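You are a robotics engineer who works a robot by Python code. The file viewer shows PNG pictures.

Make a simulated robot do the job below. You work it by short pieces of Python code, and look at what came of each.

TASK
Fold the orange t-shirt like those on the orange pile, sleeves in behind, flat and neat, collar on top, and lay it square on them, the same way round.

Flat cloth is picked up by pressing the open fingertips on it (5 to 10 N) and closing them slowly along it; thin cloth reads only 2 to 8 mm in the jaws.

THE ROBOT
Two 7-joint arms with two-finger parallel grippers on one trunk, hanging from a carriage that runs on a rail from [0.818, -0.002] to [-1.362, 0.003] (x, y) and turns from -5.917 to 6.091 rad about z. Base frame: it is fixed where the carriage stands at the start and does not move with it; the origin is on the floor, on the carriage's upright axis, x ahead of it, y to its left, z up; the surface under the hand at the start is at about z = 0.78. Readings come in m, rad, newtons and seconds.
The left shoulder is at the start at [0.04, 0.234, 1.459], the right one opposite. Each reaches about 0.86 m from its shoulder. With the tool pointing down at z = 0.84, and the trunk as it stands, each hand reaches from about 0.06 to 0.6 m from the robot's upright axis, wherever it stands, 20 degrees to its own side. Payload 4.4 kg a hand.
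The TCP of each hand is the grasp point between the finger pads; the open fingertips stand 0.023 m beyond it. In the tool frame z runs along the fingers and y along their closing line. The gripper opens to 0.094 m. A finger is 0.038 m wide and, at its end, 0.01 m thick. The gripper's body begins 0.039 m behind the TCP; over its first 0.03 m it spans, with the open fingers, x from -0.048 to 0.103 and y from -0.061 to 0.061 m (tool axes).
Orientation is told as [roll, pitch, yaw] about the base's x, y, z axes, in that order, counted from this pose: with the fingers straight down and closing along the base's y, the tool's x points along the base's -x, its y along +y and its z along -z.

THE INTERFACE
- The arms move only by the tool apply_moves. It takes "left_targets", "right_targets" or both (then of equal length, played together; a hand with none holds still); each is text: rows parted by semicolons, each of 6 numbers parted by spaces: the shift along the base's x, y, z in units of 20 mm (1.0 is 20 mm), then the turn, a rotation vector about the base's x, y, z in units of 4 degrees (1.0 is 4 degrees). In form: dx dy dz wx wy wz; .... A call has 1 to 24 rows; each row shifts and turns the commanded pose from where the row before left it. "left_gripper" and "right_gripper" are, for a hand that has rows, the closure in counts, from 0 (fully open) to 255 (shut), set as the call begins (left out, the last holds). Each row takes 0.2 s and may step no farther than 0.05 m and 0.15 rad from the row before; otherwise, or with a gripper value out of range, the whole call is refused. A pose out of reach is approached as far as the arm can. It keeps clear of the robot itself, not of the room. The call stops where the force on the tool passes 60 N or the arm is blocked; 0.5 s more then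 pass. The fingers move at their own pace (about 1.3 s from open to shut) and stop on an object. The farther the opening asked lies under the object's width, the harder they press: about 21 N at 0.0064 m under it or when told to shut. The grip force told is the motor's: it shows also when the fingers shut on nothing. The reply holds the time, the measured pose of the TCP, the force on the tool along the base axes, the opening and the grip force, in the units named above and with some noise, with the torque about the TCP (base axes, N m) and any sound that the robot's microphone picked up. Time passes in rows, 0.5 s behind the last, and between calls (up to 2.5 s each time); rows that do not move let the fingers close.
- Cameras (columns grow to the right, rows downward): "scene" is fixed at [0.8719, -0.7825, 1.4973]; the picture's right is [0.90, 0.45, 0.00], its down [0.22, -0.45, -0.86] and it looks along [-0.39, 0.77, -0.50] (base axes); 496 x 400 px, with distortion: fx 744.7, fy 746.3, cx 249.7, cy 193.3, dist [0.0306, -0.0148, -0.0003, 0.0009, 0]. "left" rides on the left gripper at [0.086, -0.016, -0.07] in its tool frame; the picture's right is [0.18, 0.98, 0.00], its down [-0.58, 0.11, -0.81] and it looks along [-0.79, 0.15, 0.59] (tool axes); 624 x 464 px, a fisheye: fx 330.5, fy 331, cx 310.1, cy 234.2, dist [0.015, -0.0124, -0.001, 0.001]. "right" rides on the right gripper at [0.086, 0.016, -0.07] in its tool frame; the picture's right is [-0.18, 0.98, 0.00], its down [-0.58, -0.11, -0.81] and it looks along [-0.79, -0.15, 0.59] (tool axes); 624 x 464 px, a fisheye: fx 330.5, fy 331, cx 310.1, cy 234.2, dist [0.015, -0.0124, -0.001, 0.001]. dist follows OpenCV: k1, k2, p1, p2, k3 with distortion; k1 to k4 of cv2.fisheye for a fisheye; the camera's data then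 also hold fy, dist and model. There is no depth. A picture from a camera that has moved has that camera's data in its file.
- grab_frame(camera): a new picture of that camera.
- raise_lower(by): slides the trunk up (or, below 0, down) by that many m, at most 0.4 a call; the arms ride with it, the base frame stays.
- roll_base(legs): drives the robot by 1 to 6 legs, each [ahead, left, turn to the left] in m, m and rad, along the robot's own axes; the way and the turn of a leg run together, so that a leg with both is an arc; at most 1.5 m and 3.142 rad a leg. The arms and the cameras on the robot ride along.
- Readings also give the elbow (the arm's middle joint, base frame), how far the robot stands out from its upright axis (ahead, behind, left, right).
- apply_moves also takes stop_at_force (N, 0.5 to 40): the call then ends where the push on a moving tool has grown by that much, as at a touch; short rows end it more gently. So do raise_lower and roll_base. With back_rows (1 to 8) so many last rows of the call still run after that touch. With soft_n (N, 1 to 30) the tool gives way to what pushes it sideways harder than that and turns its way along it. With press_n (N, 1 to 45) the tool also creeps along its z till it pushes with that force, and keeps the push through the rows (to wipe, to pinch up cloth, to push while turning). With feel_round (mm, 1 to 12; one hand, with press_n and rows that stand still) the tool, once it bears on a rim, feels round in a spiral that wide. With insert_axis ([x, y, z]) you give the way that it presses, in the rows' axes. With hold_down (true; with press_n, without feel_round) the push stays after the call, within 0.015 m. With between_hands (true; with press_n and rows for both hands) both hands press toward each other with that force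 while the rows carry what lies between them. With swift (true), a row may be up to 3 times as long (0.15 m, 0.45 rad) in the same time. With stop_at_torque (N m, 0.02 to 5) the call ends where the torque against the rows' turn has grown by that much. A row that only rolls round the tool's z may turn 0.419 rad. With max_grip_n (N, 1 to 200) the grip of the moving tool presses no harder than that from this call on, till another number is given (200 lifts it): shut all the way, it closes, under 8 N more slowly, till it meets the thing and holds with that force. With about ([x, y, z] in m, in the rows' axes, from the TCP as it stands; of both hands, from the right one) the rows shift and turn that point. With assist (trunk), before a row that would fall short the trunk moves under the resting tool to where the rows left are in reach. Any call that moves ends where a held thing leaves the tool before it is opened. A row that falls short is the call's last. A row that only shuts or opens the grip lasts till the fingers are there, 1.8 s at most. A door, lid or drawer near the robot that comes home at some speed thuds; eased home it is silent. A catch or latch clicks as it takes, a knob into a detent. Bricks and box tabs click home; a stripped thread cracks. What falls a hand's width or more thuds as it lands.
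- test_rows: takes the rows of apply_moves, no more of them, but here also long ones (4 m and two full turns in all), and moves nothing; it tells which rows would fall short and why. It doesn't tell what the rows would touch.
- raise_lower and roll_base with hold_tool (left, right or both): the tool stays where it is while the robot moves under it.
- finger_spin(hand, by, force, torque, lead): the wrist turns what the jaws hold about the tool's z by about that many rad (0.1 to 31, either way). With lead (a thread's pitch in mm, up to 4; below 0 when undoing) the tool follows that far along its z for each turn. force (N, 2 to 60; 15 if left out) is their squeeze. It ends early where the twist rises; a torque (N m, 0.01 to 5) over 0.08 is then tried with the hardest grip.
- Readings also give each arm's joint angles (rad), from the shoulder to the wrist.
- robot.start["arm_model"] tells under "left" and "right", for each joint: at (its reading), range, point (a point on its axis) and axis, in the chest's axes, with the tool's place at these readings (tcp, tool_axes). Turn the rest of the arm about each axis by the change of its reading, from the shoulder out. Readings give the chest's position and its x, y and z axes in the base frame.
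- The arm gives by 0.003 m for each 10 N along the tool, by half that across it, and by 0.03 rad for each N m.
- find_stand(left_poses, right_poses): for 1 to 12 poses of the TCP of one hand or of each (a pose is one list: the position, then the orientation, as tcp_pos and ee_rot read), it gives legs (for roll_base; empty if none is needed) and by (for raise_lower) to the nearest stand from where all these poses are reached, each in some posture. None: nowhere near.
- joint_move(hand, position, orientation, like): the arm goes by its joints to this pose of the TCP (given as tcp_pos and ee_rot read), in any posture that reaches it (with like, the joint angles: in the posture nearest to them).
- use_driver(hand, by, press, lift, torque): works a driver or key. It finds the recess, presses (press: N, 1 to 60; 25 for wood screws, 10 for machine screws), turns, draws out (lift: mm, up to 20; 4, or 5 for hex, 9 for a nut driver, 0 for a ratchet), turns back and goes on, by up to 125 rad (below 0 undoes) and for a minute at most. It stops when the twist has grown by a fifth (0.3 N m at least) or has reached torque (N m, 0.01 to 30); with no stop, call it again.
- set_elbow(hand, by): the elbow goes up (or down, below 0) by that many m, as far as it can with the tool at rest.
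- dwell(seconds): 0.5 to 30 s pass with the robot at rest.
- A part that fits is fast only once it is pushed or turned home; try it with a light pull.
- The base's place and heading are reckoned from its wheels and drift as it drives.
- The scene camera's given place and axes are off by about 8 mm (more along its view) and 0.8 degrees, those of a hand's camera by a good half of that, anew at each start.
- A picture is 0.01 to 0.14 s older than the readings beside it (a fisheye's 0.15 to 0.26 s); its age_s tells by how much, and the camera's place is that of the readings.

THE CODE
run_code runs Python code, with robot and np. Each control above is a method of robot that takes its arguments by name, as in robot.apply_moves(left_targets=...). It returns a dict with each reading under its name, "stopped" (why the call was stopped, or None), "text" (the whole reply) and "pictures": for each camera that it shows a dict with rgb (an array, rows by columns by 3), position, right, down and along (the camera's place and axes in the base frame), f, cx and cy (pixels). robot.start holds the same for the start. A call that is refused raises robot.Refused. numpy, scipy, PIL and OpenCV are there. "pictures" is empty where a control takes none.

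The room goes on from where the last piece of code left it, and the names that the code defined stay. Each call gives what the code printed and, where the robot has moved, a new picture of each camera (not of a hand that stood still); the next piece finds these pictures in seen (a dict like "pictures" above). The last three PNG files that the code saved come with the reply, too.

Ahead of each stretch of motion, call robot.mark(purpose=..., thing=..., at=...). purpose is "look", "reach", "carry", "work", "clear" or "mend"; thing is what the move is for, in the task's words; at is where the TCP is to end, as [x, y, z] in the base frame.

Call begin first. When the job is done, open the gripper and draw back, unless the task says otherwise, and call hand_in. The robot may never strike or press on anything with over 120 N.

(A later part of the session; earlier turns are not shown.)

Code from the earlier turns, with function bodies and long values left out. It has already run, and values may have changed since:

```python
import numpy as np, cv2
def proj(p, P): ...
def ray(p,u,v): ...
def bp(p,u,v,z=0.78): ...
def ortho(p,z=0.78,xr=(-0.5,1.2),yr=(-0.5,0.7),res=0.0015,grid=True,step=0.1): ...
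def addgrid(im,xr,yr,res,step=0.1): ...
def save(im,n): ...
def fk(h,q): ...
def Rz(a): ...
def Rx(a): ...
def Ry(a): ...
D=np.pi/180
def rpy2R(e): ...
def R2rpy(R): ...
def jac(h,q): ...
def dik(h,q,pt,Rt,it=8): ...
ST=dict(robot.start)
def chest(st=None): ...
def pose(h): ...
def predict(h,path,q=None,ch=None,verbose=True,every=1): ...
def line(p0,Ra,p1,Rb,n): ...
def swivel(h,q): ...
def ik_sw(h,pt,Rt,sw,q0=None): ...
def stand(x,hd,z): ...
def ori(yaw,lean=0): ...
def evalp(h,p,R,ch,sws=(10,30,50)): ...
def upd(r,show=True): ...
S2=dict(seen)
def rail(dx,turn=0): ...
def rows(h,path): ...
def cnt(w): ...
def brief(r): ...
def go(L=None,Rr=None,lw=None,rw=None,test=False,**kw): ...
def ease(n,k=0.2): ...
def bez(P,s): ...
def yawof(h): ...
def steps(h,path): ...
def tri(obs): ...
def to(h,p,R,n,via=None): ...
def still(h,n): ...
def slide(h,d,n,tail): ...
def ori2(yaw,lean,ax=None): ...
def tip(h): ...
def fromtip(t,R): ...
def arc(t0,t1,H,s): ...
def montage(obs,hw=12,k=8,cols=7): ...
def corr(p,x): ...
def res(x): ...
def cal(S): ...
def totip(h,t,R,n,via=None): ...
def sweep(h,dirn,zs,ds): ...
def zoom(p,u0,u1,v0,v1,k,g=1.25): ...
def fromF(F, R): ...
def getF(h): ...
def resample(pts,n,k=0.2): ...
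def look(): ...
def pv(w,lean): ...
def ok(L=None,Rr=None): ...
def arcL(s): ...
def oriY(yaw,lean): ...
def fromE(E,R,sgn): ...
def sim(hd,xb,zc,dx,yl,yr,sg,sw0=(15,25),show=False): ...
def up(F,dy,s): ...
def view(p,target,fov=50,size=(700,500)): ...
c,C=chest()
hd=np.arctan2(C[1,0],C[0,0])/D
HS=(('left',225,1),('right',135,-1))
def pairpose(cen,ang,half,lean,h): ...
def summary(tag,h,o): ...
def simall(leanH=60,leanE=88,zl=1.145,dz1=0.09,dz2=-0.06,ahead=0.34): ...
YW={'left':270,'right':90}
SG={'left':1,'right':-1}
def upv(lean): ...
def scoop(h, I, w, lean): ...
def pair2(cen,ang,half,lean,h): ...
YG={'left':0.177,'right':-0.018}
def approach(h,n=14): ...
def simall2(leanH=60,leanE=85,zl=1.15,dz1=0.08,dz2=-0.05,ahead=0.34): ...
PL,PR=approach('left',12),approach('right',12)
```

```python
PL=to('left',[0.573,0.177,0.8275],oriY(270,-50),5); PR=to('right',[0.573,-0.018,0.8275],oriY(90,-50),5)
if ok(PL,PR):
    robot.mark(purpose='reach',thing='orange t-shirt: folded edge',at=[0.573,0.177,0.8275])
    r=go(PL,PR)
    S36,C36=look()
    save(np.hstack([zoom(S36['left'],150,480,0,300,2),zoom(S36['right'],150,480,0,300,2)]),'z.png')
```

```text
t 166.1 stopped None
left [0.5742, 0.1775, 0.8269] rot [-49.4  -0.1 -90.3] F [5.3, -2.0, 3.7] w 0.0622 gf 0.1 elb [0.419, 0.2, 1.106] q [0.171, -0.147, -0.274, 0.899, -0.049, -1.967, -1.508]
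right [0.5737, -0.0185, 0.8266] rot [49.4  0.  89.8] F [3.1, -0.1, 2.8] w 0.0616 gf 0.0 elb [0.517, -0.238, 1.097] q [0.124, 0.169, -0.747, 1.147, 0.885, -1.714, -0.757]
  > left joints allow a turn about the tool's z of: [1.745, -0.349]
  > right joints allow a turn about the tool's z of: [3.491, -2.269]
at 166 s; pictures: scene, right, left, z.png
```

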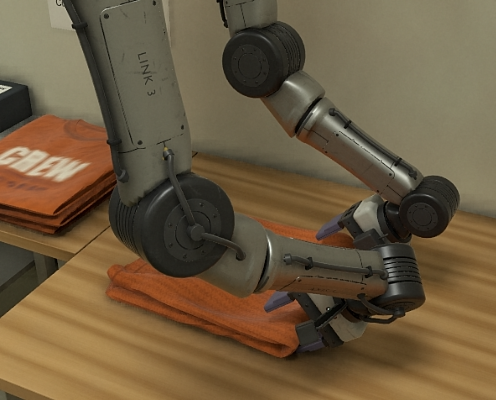

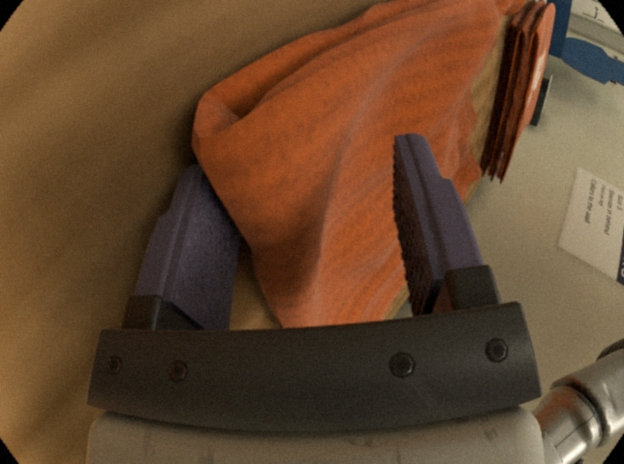

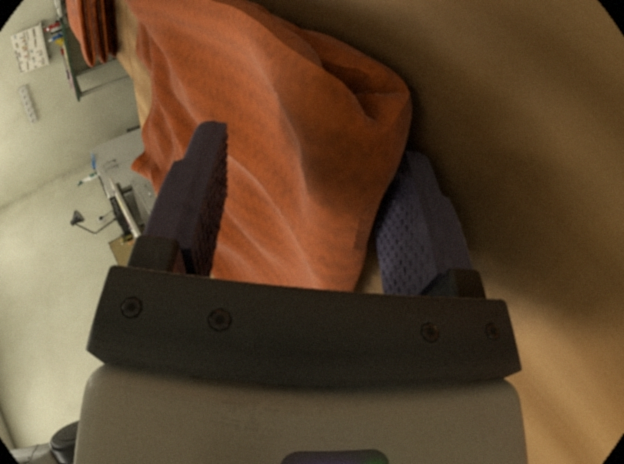

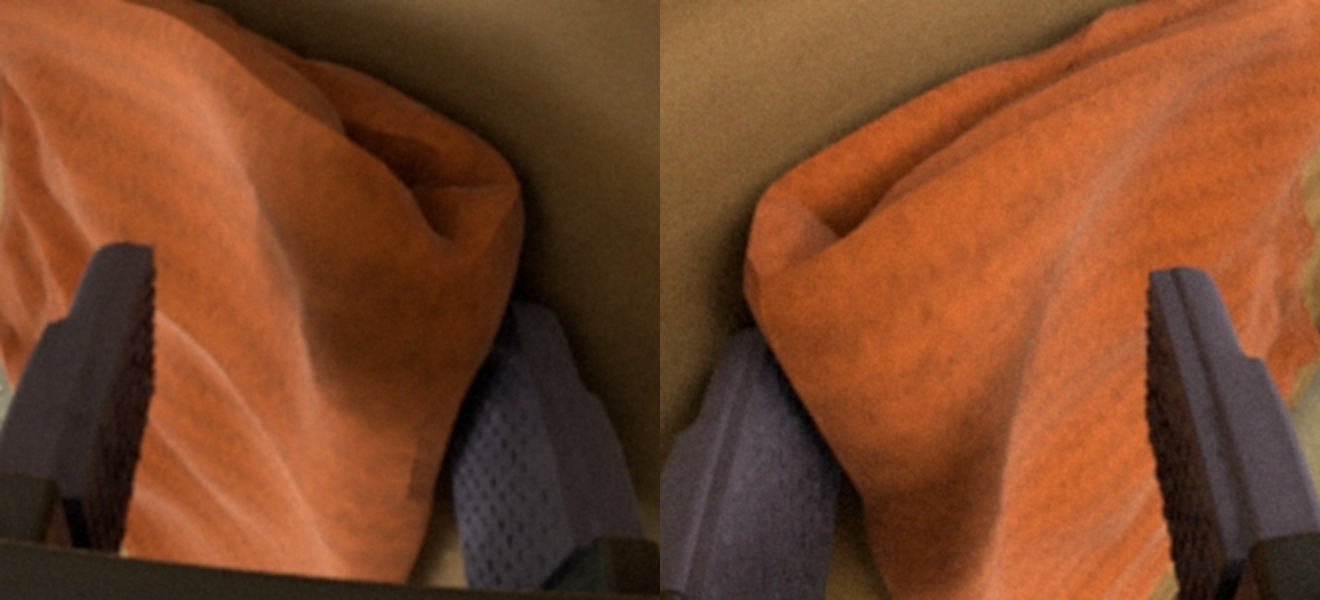

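```python
PP={}
for h in ('left','right'):
    R=oriY(YW[h],-50); p=np.array([0.565,YG[h],0.828])
    PP[h]=[(p,R)]+[(p+np.array([0.011,0,-0.015])*(i+1)/4,R) for i in range(4)]; PP[h]+=[PP[h][-1]]*3
if ok(PP['left'],PP['right']):
    r=go(PP['left'],PP['right'],lw=0,rw=0,max_grip_n=200)
    S37,C37=look()
    save(np.hstack([zoom(S37['left'],150,480,0,300,2),zoom(S37['right'],150,480,0,300,2)]),'z.png')
```

```text
t 168.7 stopped None
left [0.5738, 0.1768, 0.8121] rot [-51.    0.  -89.5] F [3.5, -2.6, 0.8] w 0.008 gf 21.3 elb [0.441, 0.201, 1.113] q [0.229, -0.161, -0.26, 0.747, -0.04, -1.901, -1.496]
right [0.5732, -0.0182, 0.8119] rot [50.6 -0.1 90.1] F [-0.5, 0.7, 0.8] w 0.008 gf 20.3 elb [0.524, -0.225, 1.0981] q [0.15, 0.143, -0.752, 1.042, 0.89, -1.686, -0.812]
  > left joints allow a turn about the tool's z of: [1.745, -0.349]
  > right joints allow a turn about the tool's z of: [3.84, -2.269]
at 169 s; pictures: scene, right, left, z.png
```

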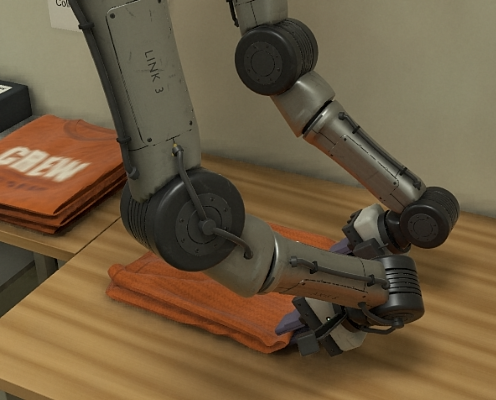

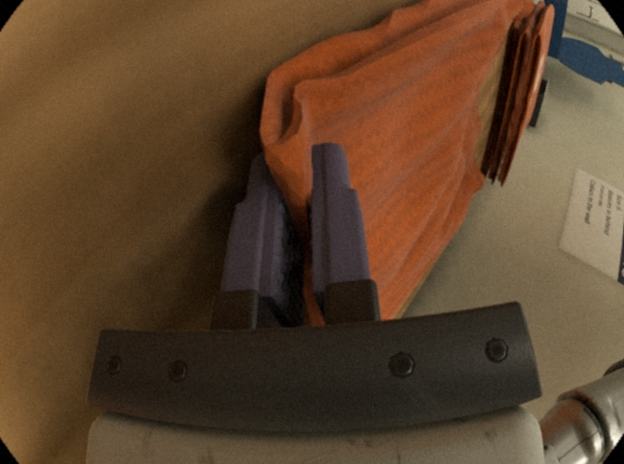

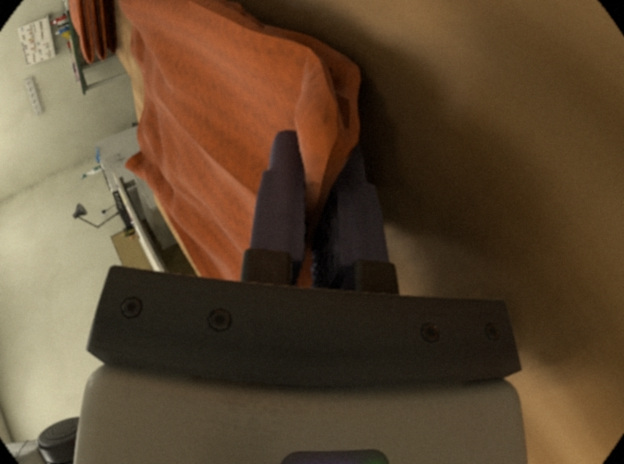

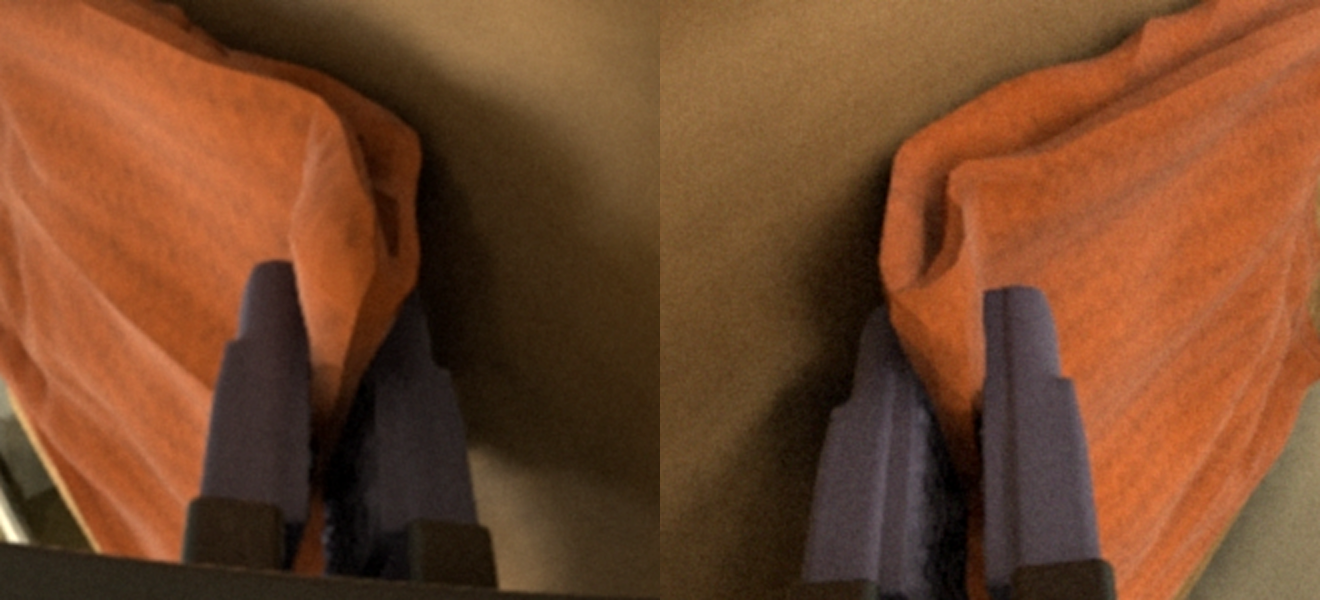

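```python
c,C=chest(); hd=np.arctan2(C[1,0],C[0,0])/D
t0=(tip('left')+tip('right'))/2; half=np.linalg.norm(tip('left')-tip('right'))/2; print(t0,half)
cen1=c+C@np.array([0.335,0,0]); cen1[2]=1.12
PP={h:[pair2(bez([t0,t0+[-0.025,0,0.08],[0.57,0.083,1.05],cen1],s),hd*s,half,-50.8+(50+50.8)*s,h) for s in ease(22)] for h in ('left','right')}
for h in PP: print(steps(h,PP[h])); summary('lift',h,predict(h,PP[h],verbose=False))
if ok(PP['left'],PP['right']):
    robot.mark(purpose='carry',thing='folded orange t-shirt',at=list(PP['left'][-1][0].round(3)))
    r=go(PP['left'],PP['right'])
    S38,C38=look()
    save(zoom(S38['scene'],200,496,60,400,3),'z.png')
```

```text
[0.55567857 0.07921641 0.79746116] 0.09742682826569612
(np.float64(0.02), np.float64(0.095))
lift left err 0.000 elb x 0.20..0.43 y 0.18..0.20 qmin [-0.42 -0.15 -0.53  0.83 -0.54 -1.97 -1.5 ] qmax [ 0.19 -0.01 -0.27  2.44 -0.05 -1.25 -1.23] jump 0.17
(np.float64(0.02), np.float64(0.095))
lift right err 0.000 elb x 0.49..0.57 y -0.35..-0.23 qmin [-0.    0.15 -1.19  1.09 -0.42 -1.84 -0.79] qmax [ 0.23  0.54 -0.76  2.43  0.88 -1.68 -0.36] jump 0.13
t 174.4 stopped None
left [0.6168, 0.1786, 1.1337] rot [ 50.5   0.2 -74.4] F [2.8, -1.9, -0.5] w 0.0076 gf 21.1 elb [0.198, 0.186, 1.111] q [-0.412, -0.002, -0.536, 2.429, -0.55, -1.232, -1.213]
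right [0.6712, -0.0092, 1.1351] rot [-50.1  -0.1 105.6] F [-2.0, 1.6, -1.6] w 0.0076 gf 20.6 elb [0.565, -0.353, 1.138] q [0.213, 0.536, -1.175, 2.431, -0.426, -1.689, -0.424]
  > left joints allow a turn about the tool's z of: [4.014, -0.349]
  > right joints allow a turn about the tool's z of: [2.967, -4.014]
at 176 s; pictures: scene, right, left, z.png
```

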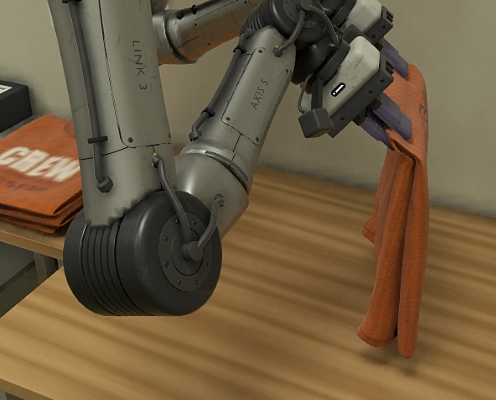

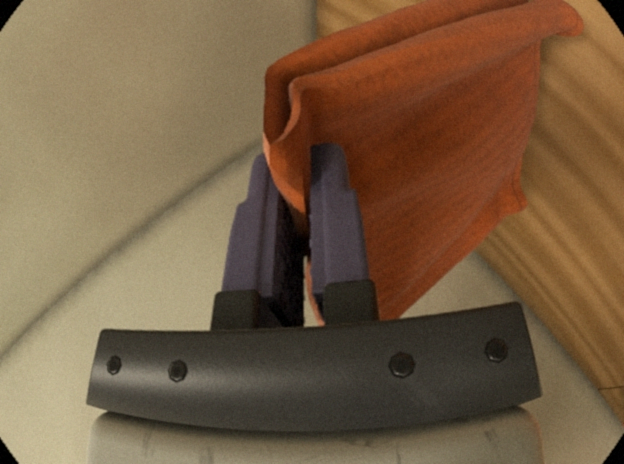

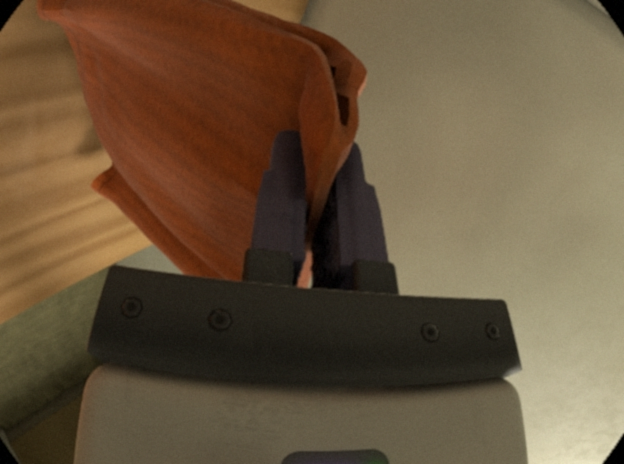

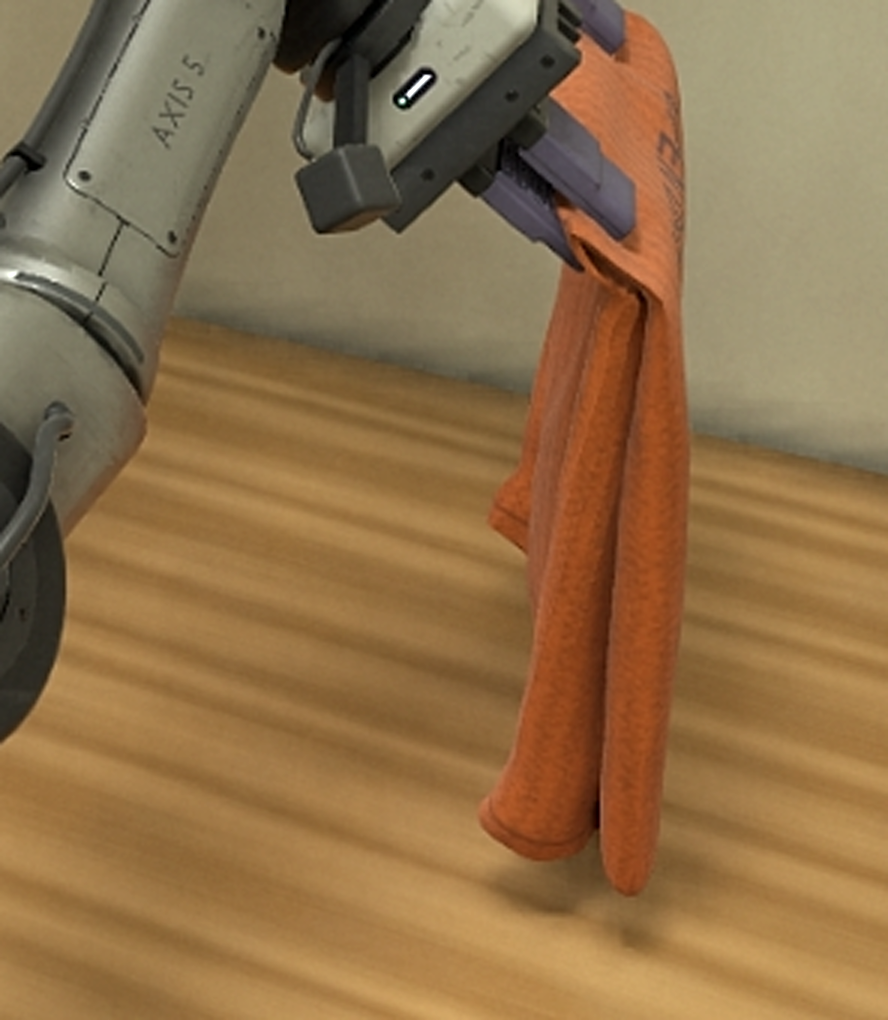

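```python
import inspect
S,C=look()
save(S['scene']['rgb'],'a.png')
print(chest(), pose('left'), pose('right'))
```

```text
(array([ 0.3382, -0.0008,  1.4648]), array([[ 0.9629, -0.27  ,  0.    ],
       [ 0.27  ,  0.9629,  0.0001],
       [ 0.    , -0.0001,  1.    ]])) (array([0.6168, 0.1786, 1.1337]), array([[-0.26846011,  0.61384704,  0.74237523],
       [ 0.9632825 ,  0.16787181,  0.20953731],
       [ 0.00399999,  0.77136947, -0.636375  ]])) (array([ 0.6712, -0.0092,  1.1351]), array([[ 0.26885409, -0.61854719,  0.73832029],
       [-0.96317884, -0.17106391,  0.20742145],
       [-0.002     , -0.76690059, -0.6417628 ]]))
at 180 s; pictures: a.png
```

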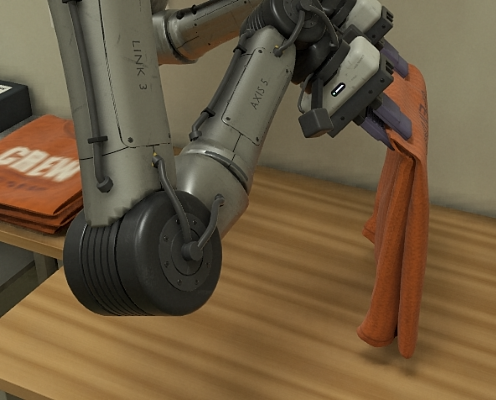

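```python
save(S['left']['rgb'],'l.png'); save(S['right']['rgb'],'r.png')
save(cal(S2)['left']['rgb'],'p.png')
print({k:v for k,v in ST.items() if k!='text'})
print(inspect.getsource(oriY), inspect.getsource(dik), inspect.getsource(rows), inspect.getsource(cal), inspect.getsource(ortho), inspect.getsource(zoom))
```

```text
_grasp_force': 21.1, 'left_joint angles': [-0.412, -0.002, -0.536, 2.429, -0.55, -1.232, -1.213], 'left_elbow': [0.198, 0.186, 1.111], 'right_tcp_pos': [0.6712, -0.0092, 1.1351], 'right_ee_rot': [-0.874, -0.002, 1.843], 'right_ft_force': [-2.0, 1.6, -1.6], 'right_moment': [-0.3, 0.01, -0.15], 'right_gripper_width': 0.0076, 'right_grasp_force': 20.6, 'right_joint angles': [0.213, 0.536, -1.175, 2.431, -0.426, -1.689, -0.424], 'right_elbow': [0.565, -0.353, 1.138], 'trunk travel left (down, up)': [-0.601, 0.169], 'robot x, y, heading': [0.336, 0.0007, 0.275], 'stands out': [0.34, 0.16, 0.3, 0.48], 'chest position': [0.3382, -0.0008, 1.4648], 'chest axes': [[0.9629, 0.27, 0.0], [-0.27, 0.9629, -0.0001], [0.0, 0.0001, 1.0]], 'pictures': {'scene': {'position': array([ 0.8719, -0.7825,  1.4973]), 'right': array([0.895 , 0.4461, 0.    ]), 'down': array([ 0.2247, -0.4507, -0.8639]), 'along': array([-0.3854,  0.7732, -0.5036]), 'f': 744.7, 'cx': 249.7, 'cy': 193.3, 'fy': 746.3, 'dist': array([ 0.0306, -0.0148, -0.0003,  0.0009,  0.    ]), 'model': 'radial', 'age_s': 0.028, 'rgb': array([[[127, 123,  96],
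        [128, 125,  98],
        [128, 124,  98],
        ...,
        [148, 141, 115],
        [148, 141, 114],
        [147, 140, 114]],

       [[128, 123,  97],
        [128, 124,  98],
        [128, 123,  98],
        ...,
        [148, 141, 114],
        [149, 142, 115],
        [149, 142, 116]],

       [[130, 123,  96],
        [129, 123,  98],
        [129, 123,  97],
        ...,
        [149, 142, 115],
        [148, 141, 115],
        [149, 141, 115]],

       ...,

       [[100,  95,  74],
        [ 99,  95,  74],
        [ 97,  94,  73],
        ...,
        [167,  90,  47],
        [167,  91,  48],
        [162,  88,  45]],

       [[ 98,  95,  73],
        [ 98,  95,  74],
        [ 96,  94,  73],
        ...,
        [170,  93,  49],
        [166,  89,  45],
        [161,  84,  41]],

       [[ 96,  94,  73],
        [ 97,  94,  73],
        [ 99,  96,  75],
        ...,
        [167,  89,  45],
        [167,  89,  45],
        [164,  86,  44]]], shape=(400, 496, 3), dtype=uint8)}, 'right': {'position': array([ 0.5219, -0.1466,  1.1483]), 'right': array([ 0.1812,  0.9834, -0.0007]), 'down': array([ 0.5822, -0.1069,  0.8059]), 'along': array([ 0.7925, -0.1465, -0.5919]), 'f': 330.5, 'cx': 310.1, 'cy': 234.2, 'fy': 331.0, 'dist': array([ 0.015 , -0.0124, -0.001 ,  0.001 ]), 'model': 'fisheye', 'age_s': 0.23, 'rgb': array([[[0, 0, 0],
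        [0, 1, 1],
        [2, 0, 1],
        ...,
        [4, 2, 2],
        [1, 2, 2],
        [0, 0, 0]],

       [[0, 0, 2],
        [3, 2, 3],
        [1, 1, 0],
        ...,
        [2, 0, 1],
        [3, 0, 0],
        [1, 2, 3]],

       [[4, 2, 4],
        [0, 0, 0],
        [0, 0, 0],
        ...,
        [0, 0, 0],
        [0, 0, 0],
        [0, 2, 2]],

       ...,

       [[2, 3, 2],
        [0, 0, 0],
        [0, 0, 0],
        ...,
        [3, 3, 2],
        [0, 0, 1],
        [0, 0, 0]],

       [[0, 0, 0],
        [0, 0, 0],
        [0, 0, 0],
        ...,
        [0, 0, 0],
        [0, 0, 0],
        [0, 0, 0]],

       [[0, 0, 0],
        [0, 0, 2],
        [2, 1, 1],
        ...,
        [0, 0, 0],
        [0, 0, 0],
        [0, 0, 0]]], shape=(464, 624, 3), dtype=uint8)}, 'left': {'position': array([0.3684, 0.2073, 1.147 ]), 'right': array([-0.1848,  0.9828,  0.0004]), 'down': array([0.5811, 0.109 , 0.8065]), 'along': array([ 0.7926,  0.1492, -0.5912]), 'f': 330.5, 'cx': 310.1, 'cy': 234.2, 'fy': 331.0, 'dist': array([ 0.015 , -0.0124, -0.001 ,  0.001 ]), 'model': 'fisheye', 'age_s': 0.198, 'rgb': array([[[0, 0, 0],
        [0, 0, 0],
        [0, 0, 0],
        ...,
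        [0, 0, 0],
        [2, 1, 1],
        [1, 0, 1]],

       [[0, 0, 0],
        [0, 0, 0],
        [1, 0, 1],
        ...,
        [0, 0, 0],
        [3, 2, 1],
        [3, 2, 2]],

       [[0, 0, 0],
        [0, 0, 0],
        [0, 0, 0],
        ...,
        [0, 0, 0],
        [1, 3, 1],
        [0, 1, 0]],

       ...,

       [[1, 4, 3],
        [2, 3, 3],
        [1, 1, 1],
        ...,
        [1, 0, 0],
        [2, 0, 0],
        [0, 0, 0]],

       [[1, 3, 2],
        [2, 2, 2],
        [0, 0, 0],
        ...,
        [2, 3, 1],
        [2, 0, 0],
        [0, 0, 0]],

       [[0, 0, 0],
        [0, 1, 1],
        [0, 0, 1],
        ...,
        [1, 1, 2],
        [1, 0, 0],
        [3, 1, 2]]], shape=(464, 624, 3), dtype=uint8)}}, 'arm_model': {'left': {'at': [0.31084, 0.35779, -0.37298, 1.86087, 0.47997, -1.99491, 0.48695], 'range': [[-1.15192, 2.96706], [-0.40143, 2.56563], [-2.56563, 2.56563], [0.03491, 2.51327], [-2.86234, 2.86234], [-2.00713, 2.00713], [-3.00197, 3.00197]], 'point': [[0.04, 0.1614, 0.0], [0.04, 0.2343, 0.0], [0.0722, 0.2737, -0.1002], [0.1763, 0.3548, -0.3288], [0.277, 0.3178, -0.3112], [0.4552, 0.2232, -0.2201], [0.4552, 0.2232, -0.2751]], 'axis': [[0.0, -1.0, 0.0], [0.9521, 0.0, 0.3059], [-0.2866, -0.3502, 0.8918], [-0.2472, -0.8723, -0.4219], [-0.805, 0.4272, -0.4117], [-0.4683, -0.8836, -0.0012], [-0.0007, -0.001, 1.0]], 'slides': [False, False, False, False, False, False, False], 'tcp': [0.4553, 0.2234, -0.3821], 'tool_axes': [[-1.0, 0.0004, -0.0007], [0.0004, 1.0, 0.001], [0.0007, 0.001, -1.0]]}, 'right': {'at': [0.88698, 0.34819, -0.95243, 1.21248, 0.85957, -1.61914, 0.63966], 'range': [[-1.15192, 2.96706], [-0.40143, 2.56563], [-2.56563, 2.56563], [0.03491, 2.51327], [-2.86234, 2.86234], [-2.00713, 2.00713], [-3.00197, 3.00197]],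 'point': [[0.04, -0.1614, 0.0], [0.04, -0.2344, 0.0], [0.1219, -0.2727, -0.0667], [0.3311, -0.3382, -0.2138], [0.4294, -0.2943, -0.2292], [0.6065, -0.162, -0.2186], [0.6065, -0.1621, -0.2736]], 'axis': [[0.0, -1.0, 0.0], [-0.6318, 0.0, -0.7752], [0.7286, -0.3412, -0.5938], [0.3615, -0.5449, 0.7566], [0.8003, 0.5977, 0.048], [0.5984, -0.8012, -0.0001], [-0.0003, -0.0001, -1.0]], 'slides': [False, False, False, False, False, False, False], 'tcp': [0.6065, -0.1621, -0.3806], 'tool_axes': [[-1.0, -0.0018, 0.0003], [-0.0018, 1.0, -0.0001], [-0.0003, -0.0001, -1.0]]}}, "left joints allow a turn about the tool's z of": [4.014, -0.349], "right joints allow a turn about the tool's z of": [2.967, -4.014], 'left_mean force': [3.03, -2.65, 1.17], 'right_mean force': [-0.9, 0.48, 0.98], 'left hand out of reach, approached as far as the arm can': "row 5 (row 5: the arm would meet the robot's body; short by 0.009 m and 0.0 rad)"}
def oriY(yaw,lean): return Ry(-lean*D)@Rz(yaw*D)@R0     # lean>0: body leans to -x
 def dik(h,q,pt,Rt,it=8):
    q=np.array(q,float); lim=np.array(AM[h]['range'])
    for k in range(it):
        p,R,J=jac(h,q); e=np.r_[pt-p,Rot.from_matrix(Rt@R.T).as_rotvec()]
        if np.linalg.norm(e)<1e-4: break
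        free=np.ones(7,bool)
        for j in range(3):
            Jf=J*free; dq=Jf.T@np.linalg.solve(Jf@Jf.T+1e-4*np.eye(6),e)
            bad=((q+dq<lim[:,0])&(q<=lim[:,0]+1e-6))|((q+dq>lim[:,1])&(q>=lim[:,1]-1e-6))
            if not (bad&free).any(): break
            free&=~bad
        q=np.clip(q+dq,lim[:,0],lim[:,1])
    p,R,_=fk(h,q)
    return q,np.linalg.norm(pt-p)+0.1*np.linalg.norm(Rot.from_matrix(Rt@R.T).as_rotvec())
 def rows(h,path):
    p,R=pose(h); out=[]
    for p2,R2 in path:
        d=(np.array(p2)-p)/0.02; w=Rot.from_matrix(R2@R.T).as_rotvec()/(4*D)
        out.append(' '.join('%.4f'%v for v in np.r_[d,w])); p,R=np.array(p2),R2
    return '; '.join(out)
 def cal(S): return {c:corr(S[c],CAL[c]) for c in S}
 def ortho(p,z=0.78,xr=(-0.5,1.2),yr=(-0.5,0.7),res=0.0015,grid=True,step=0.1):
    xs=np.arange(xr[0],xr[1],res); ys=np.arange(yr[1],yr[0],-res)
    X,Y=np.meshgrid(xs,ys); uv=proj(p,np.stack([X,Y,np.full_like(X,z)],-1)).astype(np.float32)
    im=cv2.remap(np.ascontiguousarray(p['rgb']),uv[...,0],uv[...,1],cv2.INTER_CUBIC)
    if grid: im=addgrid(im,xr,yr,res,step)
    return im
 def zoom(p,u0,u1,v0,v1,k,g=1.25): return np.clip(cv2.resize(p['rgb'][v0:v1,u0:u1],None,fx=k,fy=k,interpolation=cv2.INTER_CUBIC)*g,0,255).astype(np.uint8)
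at 180 s; pictures: l.png, r.png, p.png
```

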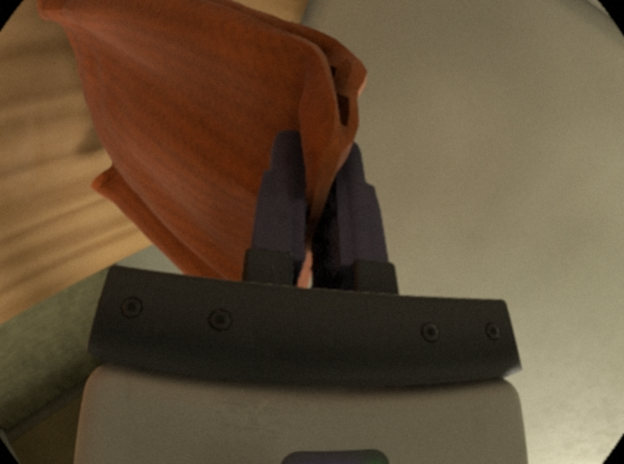

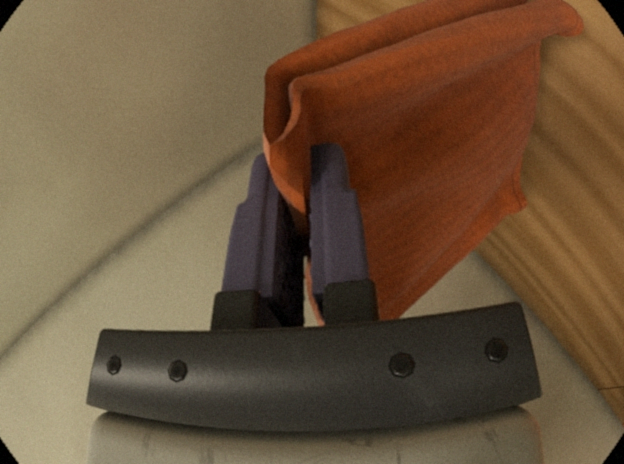

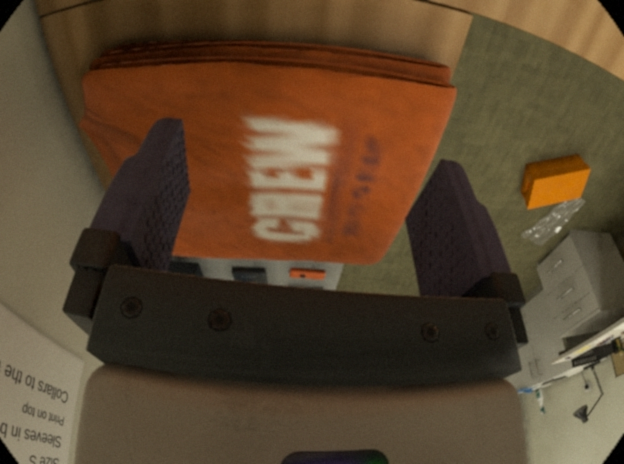

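```python
save(zoom(S['scene'],330,460,180,380,5),'a.png')
save(zoom(S['left'],20,220,0,220,4),'l.png')
save(zoom(S['right'],420,624,0,230,4),'r.png')
c,Cc=chest(); fc=(tip('left')+tip('right'))/2
def body(p): return (Cc.T@(np.array(p)-np.r_[fc[:2],0])).round(3)
for nm,obs in {'hemL':[(C['left'],42,12),(C['right'],525,205),(C['scene'],363,232)],'hemR':[(C['left'],93,187),(C['right'],583,28),(C['scene'],358,332)]}.items():
    p=tri(obs); print(nm,p); 
    p=p[0] if isinstance(p,tuple) else p
    print(body(p))
print(fc)
```

```text
hemL (array([0.5963, 0.1968, 0.8503]), [array([-1.2,  0.6]), array([-2. , -0.3]), array([-0.9,  0.4])])
[-0.033  0.121  0.85 ]
hemR (array([ 0.6603, -0.0204,  0.8373]), [array([-0.7,  0.2]), array([-4.8, -1.7]), array([-2.9,  0.1])])
[-0.03  -0.106  0.837]
[0.661028   0.08949503 1.11970142]
at 180 s; pictures: a.png, l.png, r.png
```

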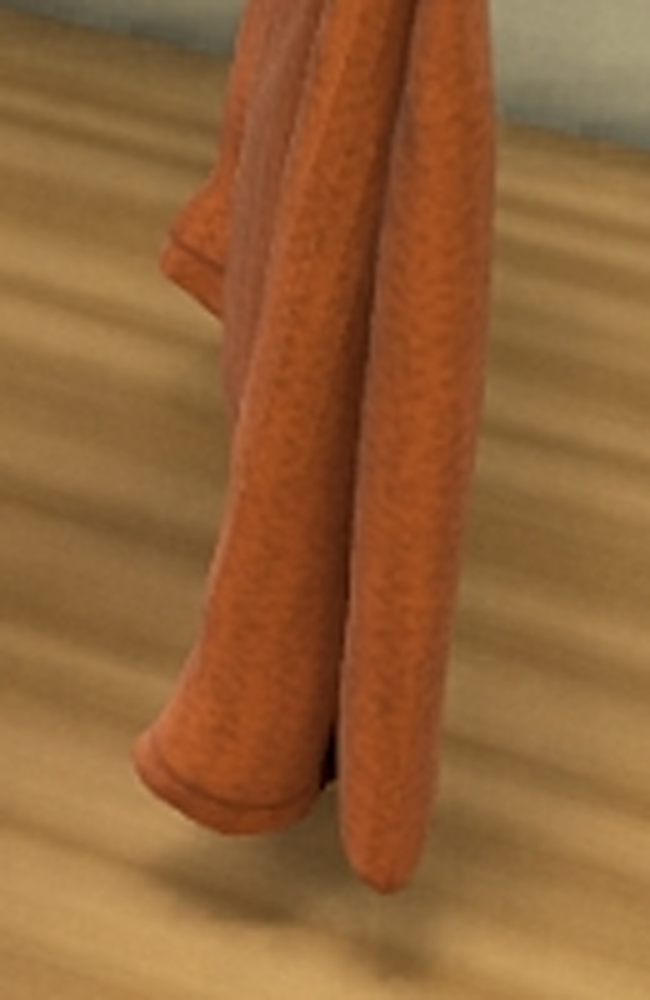

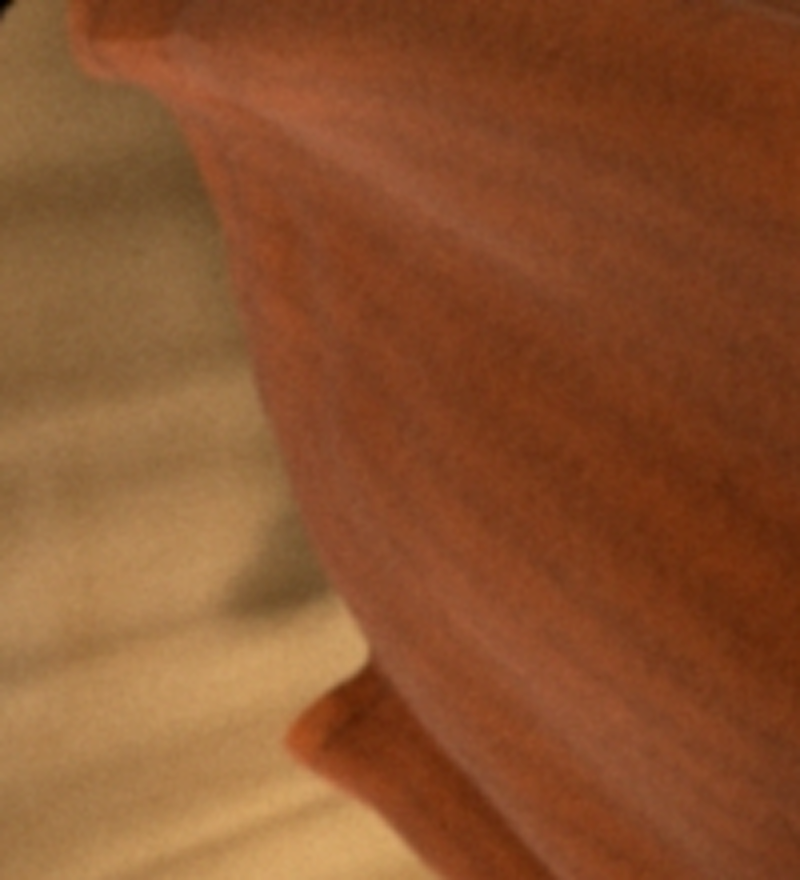

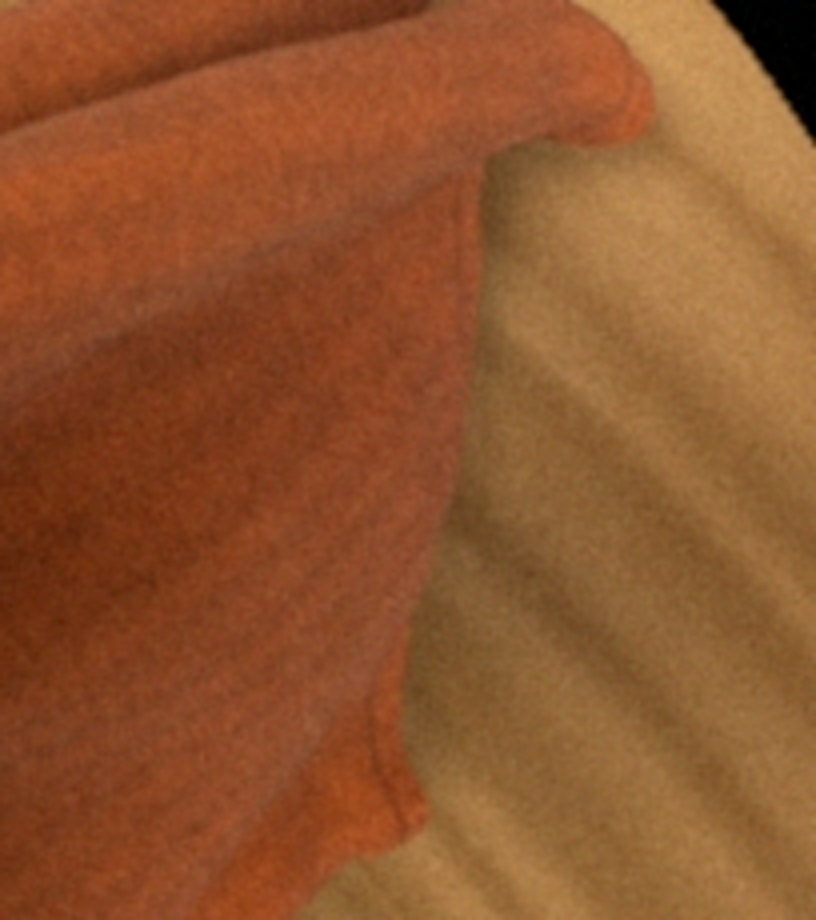

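```python
XC=-0.045; HALF=0.0974
def lay(pts,n,x=XC,ang=90):
    P=np.array(pts,float); d=np.r_[0,np.cumsum(np.linalg.norm(np.diff(P[:,:2],axis=0),axis=1))]
    s=np.linspace(0,d[-1],n+1)[1:]
    Q=np.stack([np.interp(s,d,P[:,k]) for k in range(3)],1)
    return {h:[pair2([x,q[0],q[1]],ang,HALF,q[2],h) for q in Q] for h in('left','right')}
LAY=[(0.405,1.155,50),(0.402,1.137,50),(0.385,1.125,50),(0.34,1.108,51),(0.29,1.078,54),(0.235,1.03,59),(0.18,0.975,66),(0.125,0.915,75),(0.095,0.878,82),(0.075,0.86,85)]
for h in('left','right'):
    o=predict(h,lay([(0.335,1.23,50),(0.405,1.23,50)],4)[h],ch=stand(XC,90,1.575),verbose=False)
    summary('fwd',h,o)
    for zt in (1.50,):
        o2=predict(h,lay(LAY,24)[h],q=o[-1][0],ch=stand(XC,90,zt),verbose=True,every=3)
        summary('lay',h,o2)
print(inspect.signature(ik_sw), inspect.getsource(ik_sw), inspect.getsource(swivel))
```

```text
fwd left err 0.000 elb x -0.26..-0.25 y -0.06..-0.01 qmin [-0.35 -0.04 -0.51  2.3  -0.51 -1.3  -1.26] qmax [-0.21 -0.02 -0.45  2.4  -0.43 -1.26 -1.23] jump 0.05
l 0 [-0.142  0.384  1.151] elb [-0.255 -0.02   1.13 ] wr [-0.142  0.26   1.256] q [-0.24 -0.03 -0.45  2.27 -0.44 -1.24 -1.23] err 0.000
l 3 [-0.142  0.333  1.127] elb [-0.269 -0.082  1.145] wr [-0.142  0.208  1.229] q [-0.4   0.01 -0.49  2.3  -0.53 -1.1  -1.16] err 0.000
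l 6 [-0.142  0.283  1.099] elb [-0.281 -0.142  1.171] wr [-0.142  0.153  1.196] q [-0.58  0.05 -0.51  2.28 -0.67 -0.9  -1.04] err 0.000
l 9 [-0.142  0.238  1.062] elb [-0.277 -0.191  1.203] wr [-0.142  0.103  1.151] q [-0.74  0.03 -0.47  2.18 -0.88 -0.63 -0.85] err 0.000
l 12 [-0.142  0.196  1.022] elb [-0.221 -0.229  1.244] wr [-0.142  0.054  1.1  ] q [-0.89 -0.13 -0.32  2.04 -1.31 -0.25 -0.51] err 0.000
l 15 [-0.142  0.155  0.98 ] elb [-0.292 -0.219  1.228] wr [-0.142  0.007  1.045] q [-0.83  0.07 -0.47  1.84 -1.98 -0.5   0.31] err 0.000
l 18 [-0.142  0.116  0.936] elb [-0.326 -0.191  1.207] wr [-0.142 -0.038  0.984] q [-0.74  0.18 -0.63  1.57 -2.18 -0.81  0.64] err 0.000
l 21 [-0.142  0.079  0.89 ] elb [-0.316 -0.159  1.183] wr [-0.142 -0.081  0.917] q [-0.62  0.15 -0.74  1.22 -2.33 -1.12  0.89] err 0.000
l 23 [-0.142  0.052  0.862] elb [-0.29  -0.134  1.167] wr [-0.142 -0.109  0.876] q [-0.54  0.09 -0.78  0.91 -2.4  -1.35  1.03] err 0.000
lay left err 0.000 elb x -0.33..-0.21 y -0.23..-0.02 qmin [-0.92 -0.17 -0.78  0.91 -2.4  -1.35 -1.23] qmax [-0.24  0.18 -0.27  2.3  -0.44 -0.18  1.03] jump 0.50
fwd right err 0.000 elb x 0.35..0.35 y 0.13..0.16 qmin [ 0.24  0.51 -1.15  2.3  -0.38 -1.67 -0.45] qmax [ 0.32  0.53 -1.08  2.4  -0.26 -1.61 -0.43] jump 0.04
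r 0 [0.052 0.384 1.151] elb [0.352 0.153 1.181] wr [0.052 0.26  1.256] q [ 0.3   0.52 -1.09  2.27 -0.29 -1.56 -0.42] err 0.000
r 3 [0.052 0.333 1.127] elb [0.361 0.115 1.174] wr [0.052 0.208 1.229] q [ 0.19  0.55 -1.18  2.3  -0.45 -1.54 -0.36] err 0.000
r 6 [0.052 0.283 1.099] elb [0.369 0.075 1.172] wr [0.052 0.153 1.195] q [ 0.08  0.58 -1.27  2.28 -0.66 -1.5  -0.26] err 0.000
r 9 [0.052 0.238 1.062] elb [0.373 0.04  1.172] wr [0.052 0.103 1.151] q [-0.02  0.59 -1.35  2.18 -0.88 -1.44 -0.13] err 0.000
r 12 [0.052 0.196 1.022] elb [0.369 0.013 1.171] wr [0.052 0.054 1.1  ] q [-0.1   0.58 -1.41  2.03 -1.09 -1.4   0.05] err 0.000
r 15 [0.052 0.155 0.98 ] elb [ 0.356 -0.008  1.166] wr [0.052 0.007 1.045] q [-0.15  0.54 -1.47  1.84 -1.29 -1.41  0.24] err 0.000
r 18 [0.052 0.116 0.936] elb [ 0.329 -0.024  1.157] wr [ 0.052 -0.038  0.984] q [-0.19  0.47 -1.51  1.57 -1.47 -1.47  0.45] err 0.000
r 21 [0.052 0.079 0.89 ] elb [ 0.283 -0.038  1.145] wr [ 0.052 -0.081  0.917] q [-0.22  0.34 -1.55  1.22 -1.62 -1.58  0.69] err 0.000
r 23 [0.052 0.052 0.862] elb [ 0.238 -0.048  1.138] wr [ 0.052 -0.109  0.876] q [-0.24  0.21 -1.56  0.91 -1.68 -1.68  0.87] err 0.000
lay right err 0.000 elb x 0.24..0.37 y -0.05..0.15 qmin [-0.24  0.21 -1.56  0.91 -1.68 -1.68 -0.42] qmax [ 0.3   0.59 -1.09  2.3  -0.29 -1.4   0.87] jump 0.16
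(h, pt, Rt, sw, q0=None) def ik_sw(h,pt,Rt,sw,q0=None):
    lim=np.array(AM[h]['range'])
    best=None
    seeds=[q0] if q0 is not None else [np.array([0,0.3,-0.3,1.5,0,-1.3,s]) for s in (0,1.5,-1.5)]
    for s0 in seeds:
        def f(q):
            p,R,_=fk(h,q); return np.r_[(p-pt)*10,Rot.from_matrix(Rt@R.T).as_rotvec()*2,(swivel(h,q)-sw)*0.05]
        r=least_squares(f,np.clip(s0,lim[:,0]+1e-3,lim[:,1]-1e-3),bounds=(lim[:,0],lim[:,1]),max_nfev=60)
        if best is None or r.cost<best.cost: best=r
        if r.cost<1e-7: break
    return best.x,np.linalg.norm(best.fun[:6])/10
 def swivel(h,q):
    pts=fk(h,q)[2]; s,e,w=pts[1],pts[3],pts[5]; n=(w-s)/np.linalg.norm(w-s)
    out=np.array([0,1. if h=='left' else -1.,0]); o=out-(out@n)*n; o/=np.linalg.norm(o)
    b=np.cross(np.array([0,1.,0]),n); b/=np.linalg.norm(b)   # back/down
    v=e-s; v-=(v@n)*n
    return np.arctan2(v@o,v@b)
at 180 s; pictures: none, as the robot has not moved
```

```python
qL=np.array(ST['left_joint angles']); qR=np.array(ST['right_joint angles'])
print('sw',swivel('left',qL)/D,swivel('right',qR)/D)
p0,R0_,pts=fk('left',qL)
for sw in (0,10,20,30,40,50):
    q,e=ik_sw('left',p0,R0_,sw*D,qL); el=fk('left',q)[2][3]
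    o=predict('left',lay([(0.335,1.23,50),(0.405,1.23,50)],4)['left'],q=q,ch=stand(XC,90,1.575),verbose=False)
    o2=predict('left',lay(LAY,24)['left'],q=o[-1][0],ch=stand(XC,90,1.5),verbose=False)
    print(sw,q.round(2),'dz %.3f'%(el[2]-pts[3][2]),el.round(3)); summary('   ','left',o2)
```

```text
sw 15.966737832539987 68.274360542639
0 [-0.52 -0.22 -0.41  2.43 -0.5  -1.09 -1.47] dz 0.025 [-0.117  0.141 -0.329]
    left err 0.000 elb x -0.21..-0.13 y -0.23..-0.05 qmin [-0.96 -0.4  -0.37  0.92 -0.8  -1.13 -1.61] qmax [-0.32 -0.17  0.2   2.3  -0.36  1.25 -1.15] jump 0.20
10 [-0.46 -0.08 -0.49  2.43 -0.54 -1.18 -1.31] dz 0.008 [-0.099  0.189 -0.346]
    left err 0.000 elb x -0.25..-0.13 y -0.23..-0.03 qmin [-0.96 -0.4  -0.45  0.92 -1.13 -1.19 -1.61] qmax [-0.27 -0.03  0.2   2.3  -0.36  1.25 -0.78] jump 0.55
20 [-0.38  0.05 -0.57  2.43 -0.56 -1.27 -1.15] dz -0.004 [-0.074  0.236 -0.358]
    left err 0.000 elb x -0.33..-0.26 y -0.23..-0.01 qmin [-0.87 -0.03 -0.8   0.91 -2.38 -1.35 -1.17] qmax [-0.21  0.19 -0.39  2.3  -0.44 -0.34  1.02] jump 0.28
30 [-0.29  0.17 -0.67  2.43 -0.56 -1.36 -1.  ] dz -0.010 [-0.043  0.28  -0.364]
    left err 0.000 elb x -0.36..-0.30 y -0.19..0.01 qmin [-0.73  0.13 -0.93  0.91 -2.25 -1.4  -1.02] qmax [-0.14  0.27 -0.58  2.3  -0.43 -0.68  0.98] jump 0.16
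40 [-0.19  0.29 -0.77  2.43 -0.55 -1.45 -0.85] dz -0.009 [-0.006  0.32  -0.363]
    left err 0.000 elb x -0.40..-0.31 y -0.14..0.05 qmin [-0.59  0.16 -1.07  0.91 -2.11 -1.46 -0.87] qmax [-0.05  0.38 -0.69  2.3  -0.41 -0.91  0.94] jump 0.16
50 [-0.07  0.39 -0.9   2.43 -0.52 -1.54 -0.71] dz -0.002 [ 0.036  0.355 -0.356]
    left err 0.000 elb x -0.43..-0.32 y -0.10..0.08 qmin [-0.44  0.19 -1.23  0.91 -1.97 -1.53 -0.72] qmax [ 0.05  0.48 -0.81  2.3  -0.38 -1.1   0.9 ] jump 0.16
at 180 s; pictures: none, as the robot has not moved
```

```python
robot.mark(purpose="carry",thing="folded orange t-shirt",at=[-0.045,0.317,1.245])
r=upd(robot.raise_lower(by=0.11),False); brief(r)
c,Cc=chest(); hd=np.arctan2(Cc[1,0],Cc[0,0]); print(c,hd/D)
dx=XC-c[0]
legs=[[0,0,float(np.pi/2-hd)],[0,float(-dx),0]]
print(legs)
if r['stopped'] is None:
    r=upd(robot.roll_base(legs=legs),False); brief(r)
print(chest(),tip('left'),tip('right'))
S,C=look()
```

```text
t 182.4 stopped None
left [0.6162, 0.179, 1.2431] rot [ 50.4   0.2 -74.4] F [1.6, -2.0, 0.7] w 0.0076 gf 21.0 elb [0.197, 0.183, 1.221] q [-0.415, -0.009, -0.531, 2.431, -0.548, -1.23, -1.222]
right [0.6702, -0.0088, 1.2438] rot [-50.    0.  105.6] F [-1.0, 1.6, 1.0] w 0.0076 gf 20.0 elb [0.566, -0.353, 1.248] q [0.218, 0.536, -1.183, 2.431, -0.428, -1.695, -0.419]
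[ 0.3381 -0.0008  1.574 ] 15.663653064254166
[[0, 0, 1.2974140079335625], [0, 0.3831, 0]]
t 188.7 stopped None
left [-0.146, 0.3153, 1.2439] rot [50.6  0.3  0.7] F [2.9, 0.5, 2.1] w 0.0076 gf 20.9 elb [-0.258, -0.089, 1.221] q [-0.415, -0.009, -0.532, 2.431, -0.55, -1.229, -1.223]
right [0.0494, 0.3198, 1.2449] rot [ -50.2   -0.1 -179.3] F [-2.7, -1.9, 2.2] w 0.0076 gf 19.8 elb [0.355, 0.131, 1.248] q [0.218, 0.536, -1.183, 2.433, -0.429, -1.693, -0.417]
(array([-0.0436,  0.0003,  1.574 ]), array([[-0.0144, -0.9999,  0.    ],
       [ 0.9999, -0.0144, -0.0001],
       [ 0.0001,  0.    ,  1.    ]])) [-0.14628625  0.33306872  1.22929895] [0.04914807 0.33746646 1.23017476]
at 190 s; pictures: scene, right, left
```

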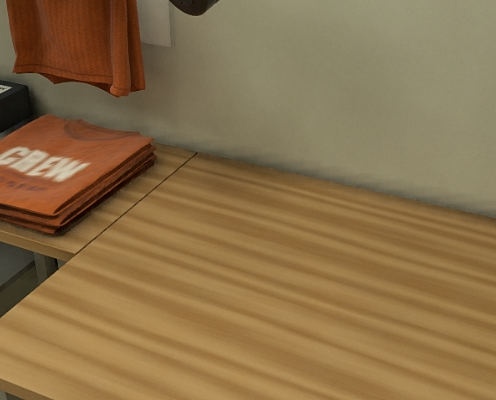

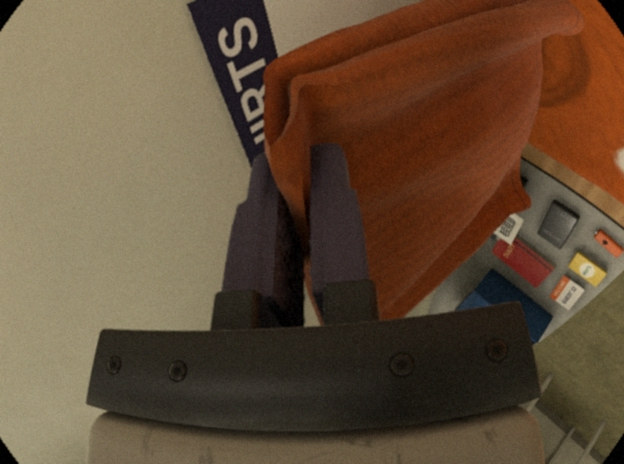

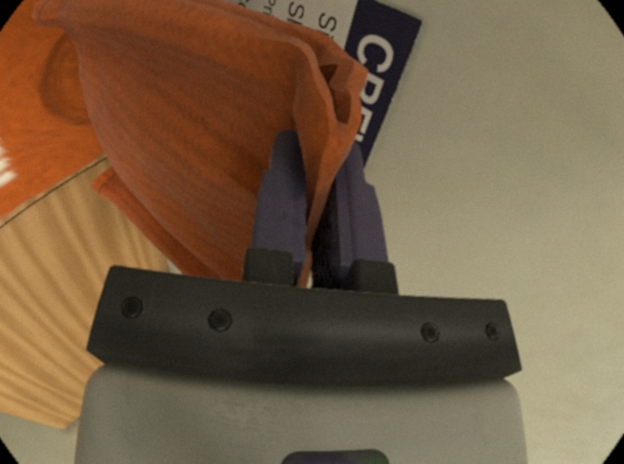

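```python
S,C=look()
print(chest(),tip('left'),tip('right'))
for nm,obs in {'hemL':[(C['left'],42,12),(C['right'],527,205)],'hemR':[(C['left'],93,187),(C['right'],583,28)]}.items():
    p=tri(obs); print(nm,p, proj(C['scene'],p[0]))
a=ortho(C['left'],0.833,(-0.3,0.25),(0.0,0.5),0.001,True,0.05)
b=ortho(C['right'],0.833,(-0.3,0.25),(0.0,0.5),0.001,True,0.05)
c_=ortho(C['scene'],0.833,(-0.3,0.25),(0.0,0.5),0.001,True,0.05)
save(np.hstack([a,b]),'a.png'); save(c_,'b.png')
save(zoom(S['scene'],0,220,0,260,4),'c.png')
```

```text
(array([-0.0436,  0.0003,  1.574 ]), array([[-0.0144, -0.9999,  0.    ],
       [ 0.9999, -0.0144, -0.0001],
       [ 0.0001,  0.    ,  1.    ]])) [-0.14628625  0.33306872  1.22929895] [0.04914807 0.33746646 1.23017476]
hemL (array([-0.1698,  0.2989,  0.9574]), [array([-4.6,  1.9]), array([-3. , -1.4])]) [18.0206006  71.36007633]
hemR (array([0.0568, 0.3045, 0.946 ]), [array([-2.7,  1.5]), array([-4. , -1.5])]) [113.98034734  94.98976417]
at 193 s; pictures: a.png, b.png, c.png
```

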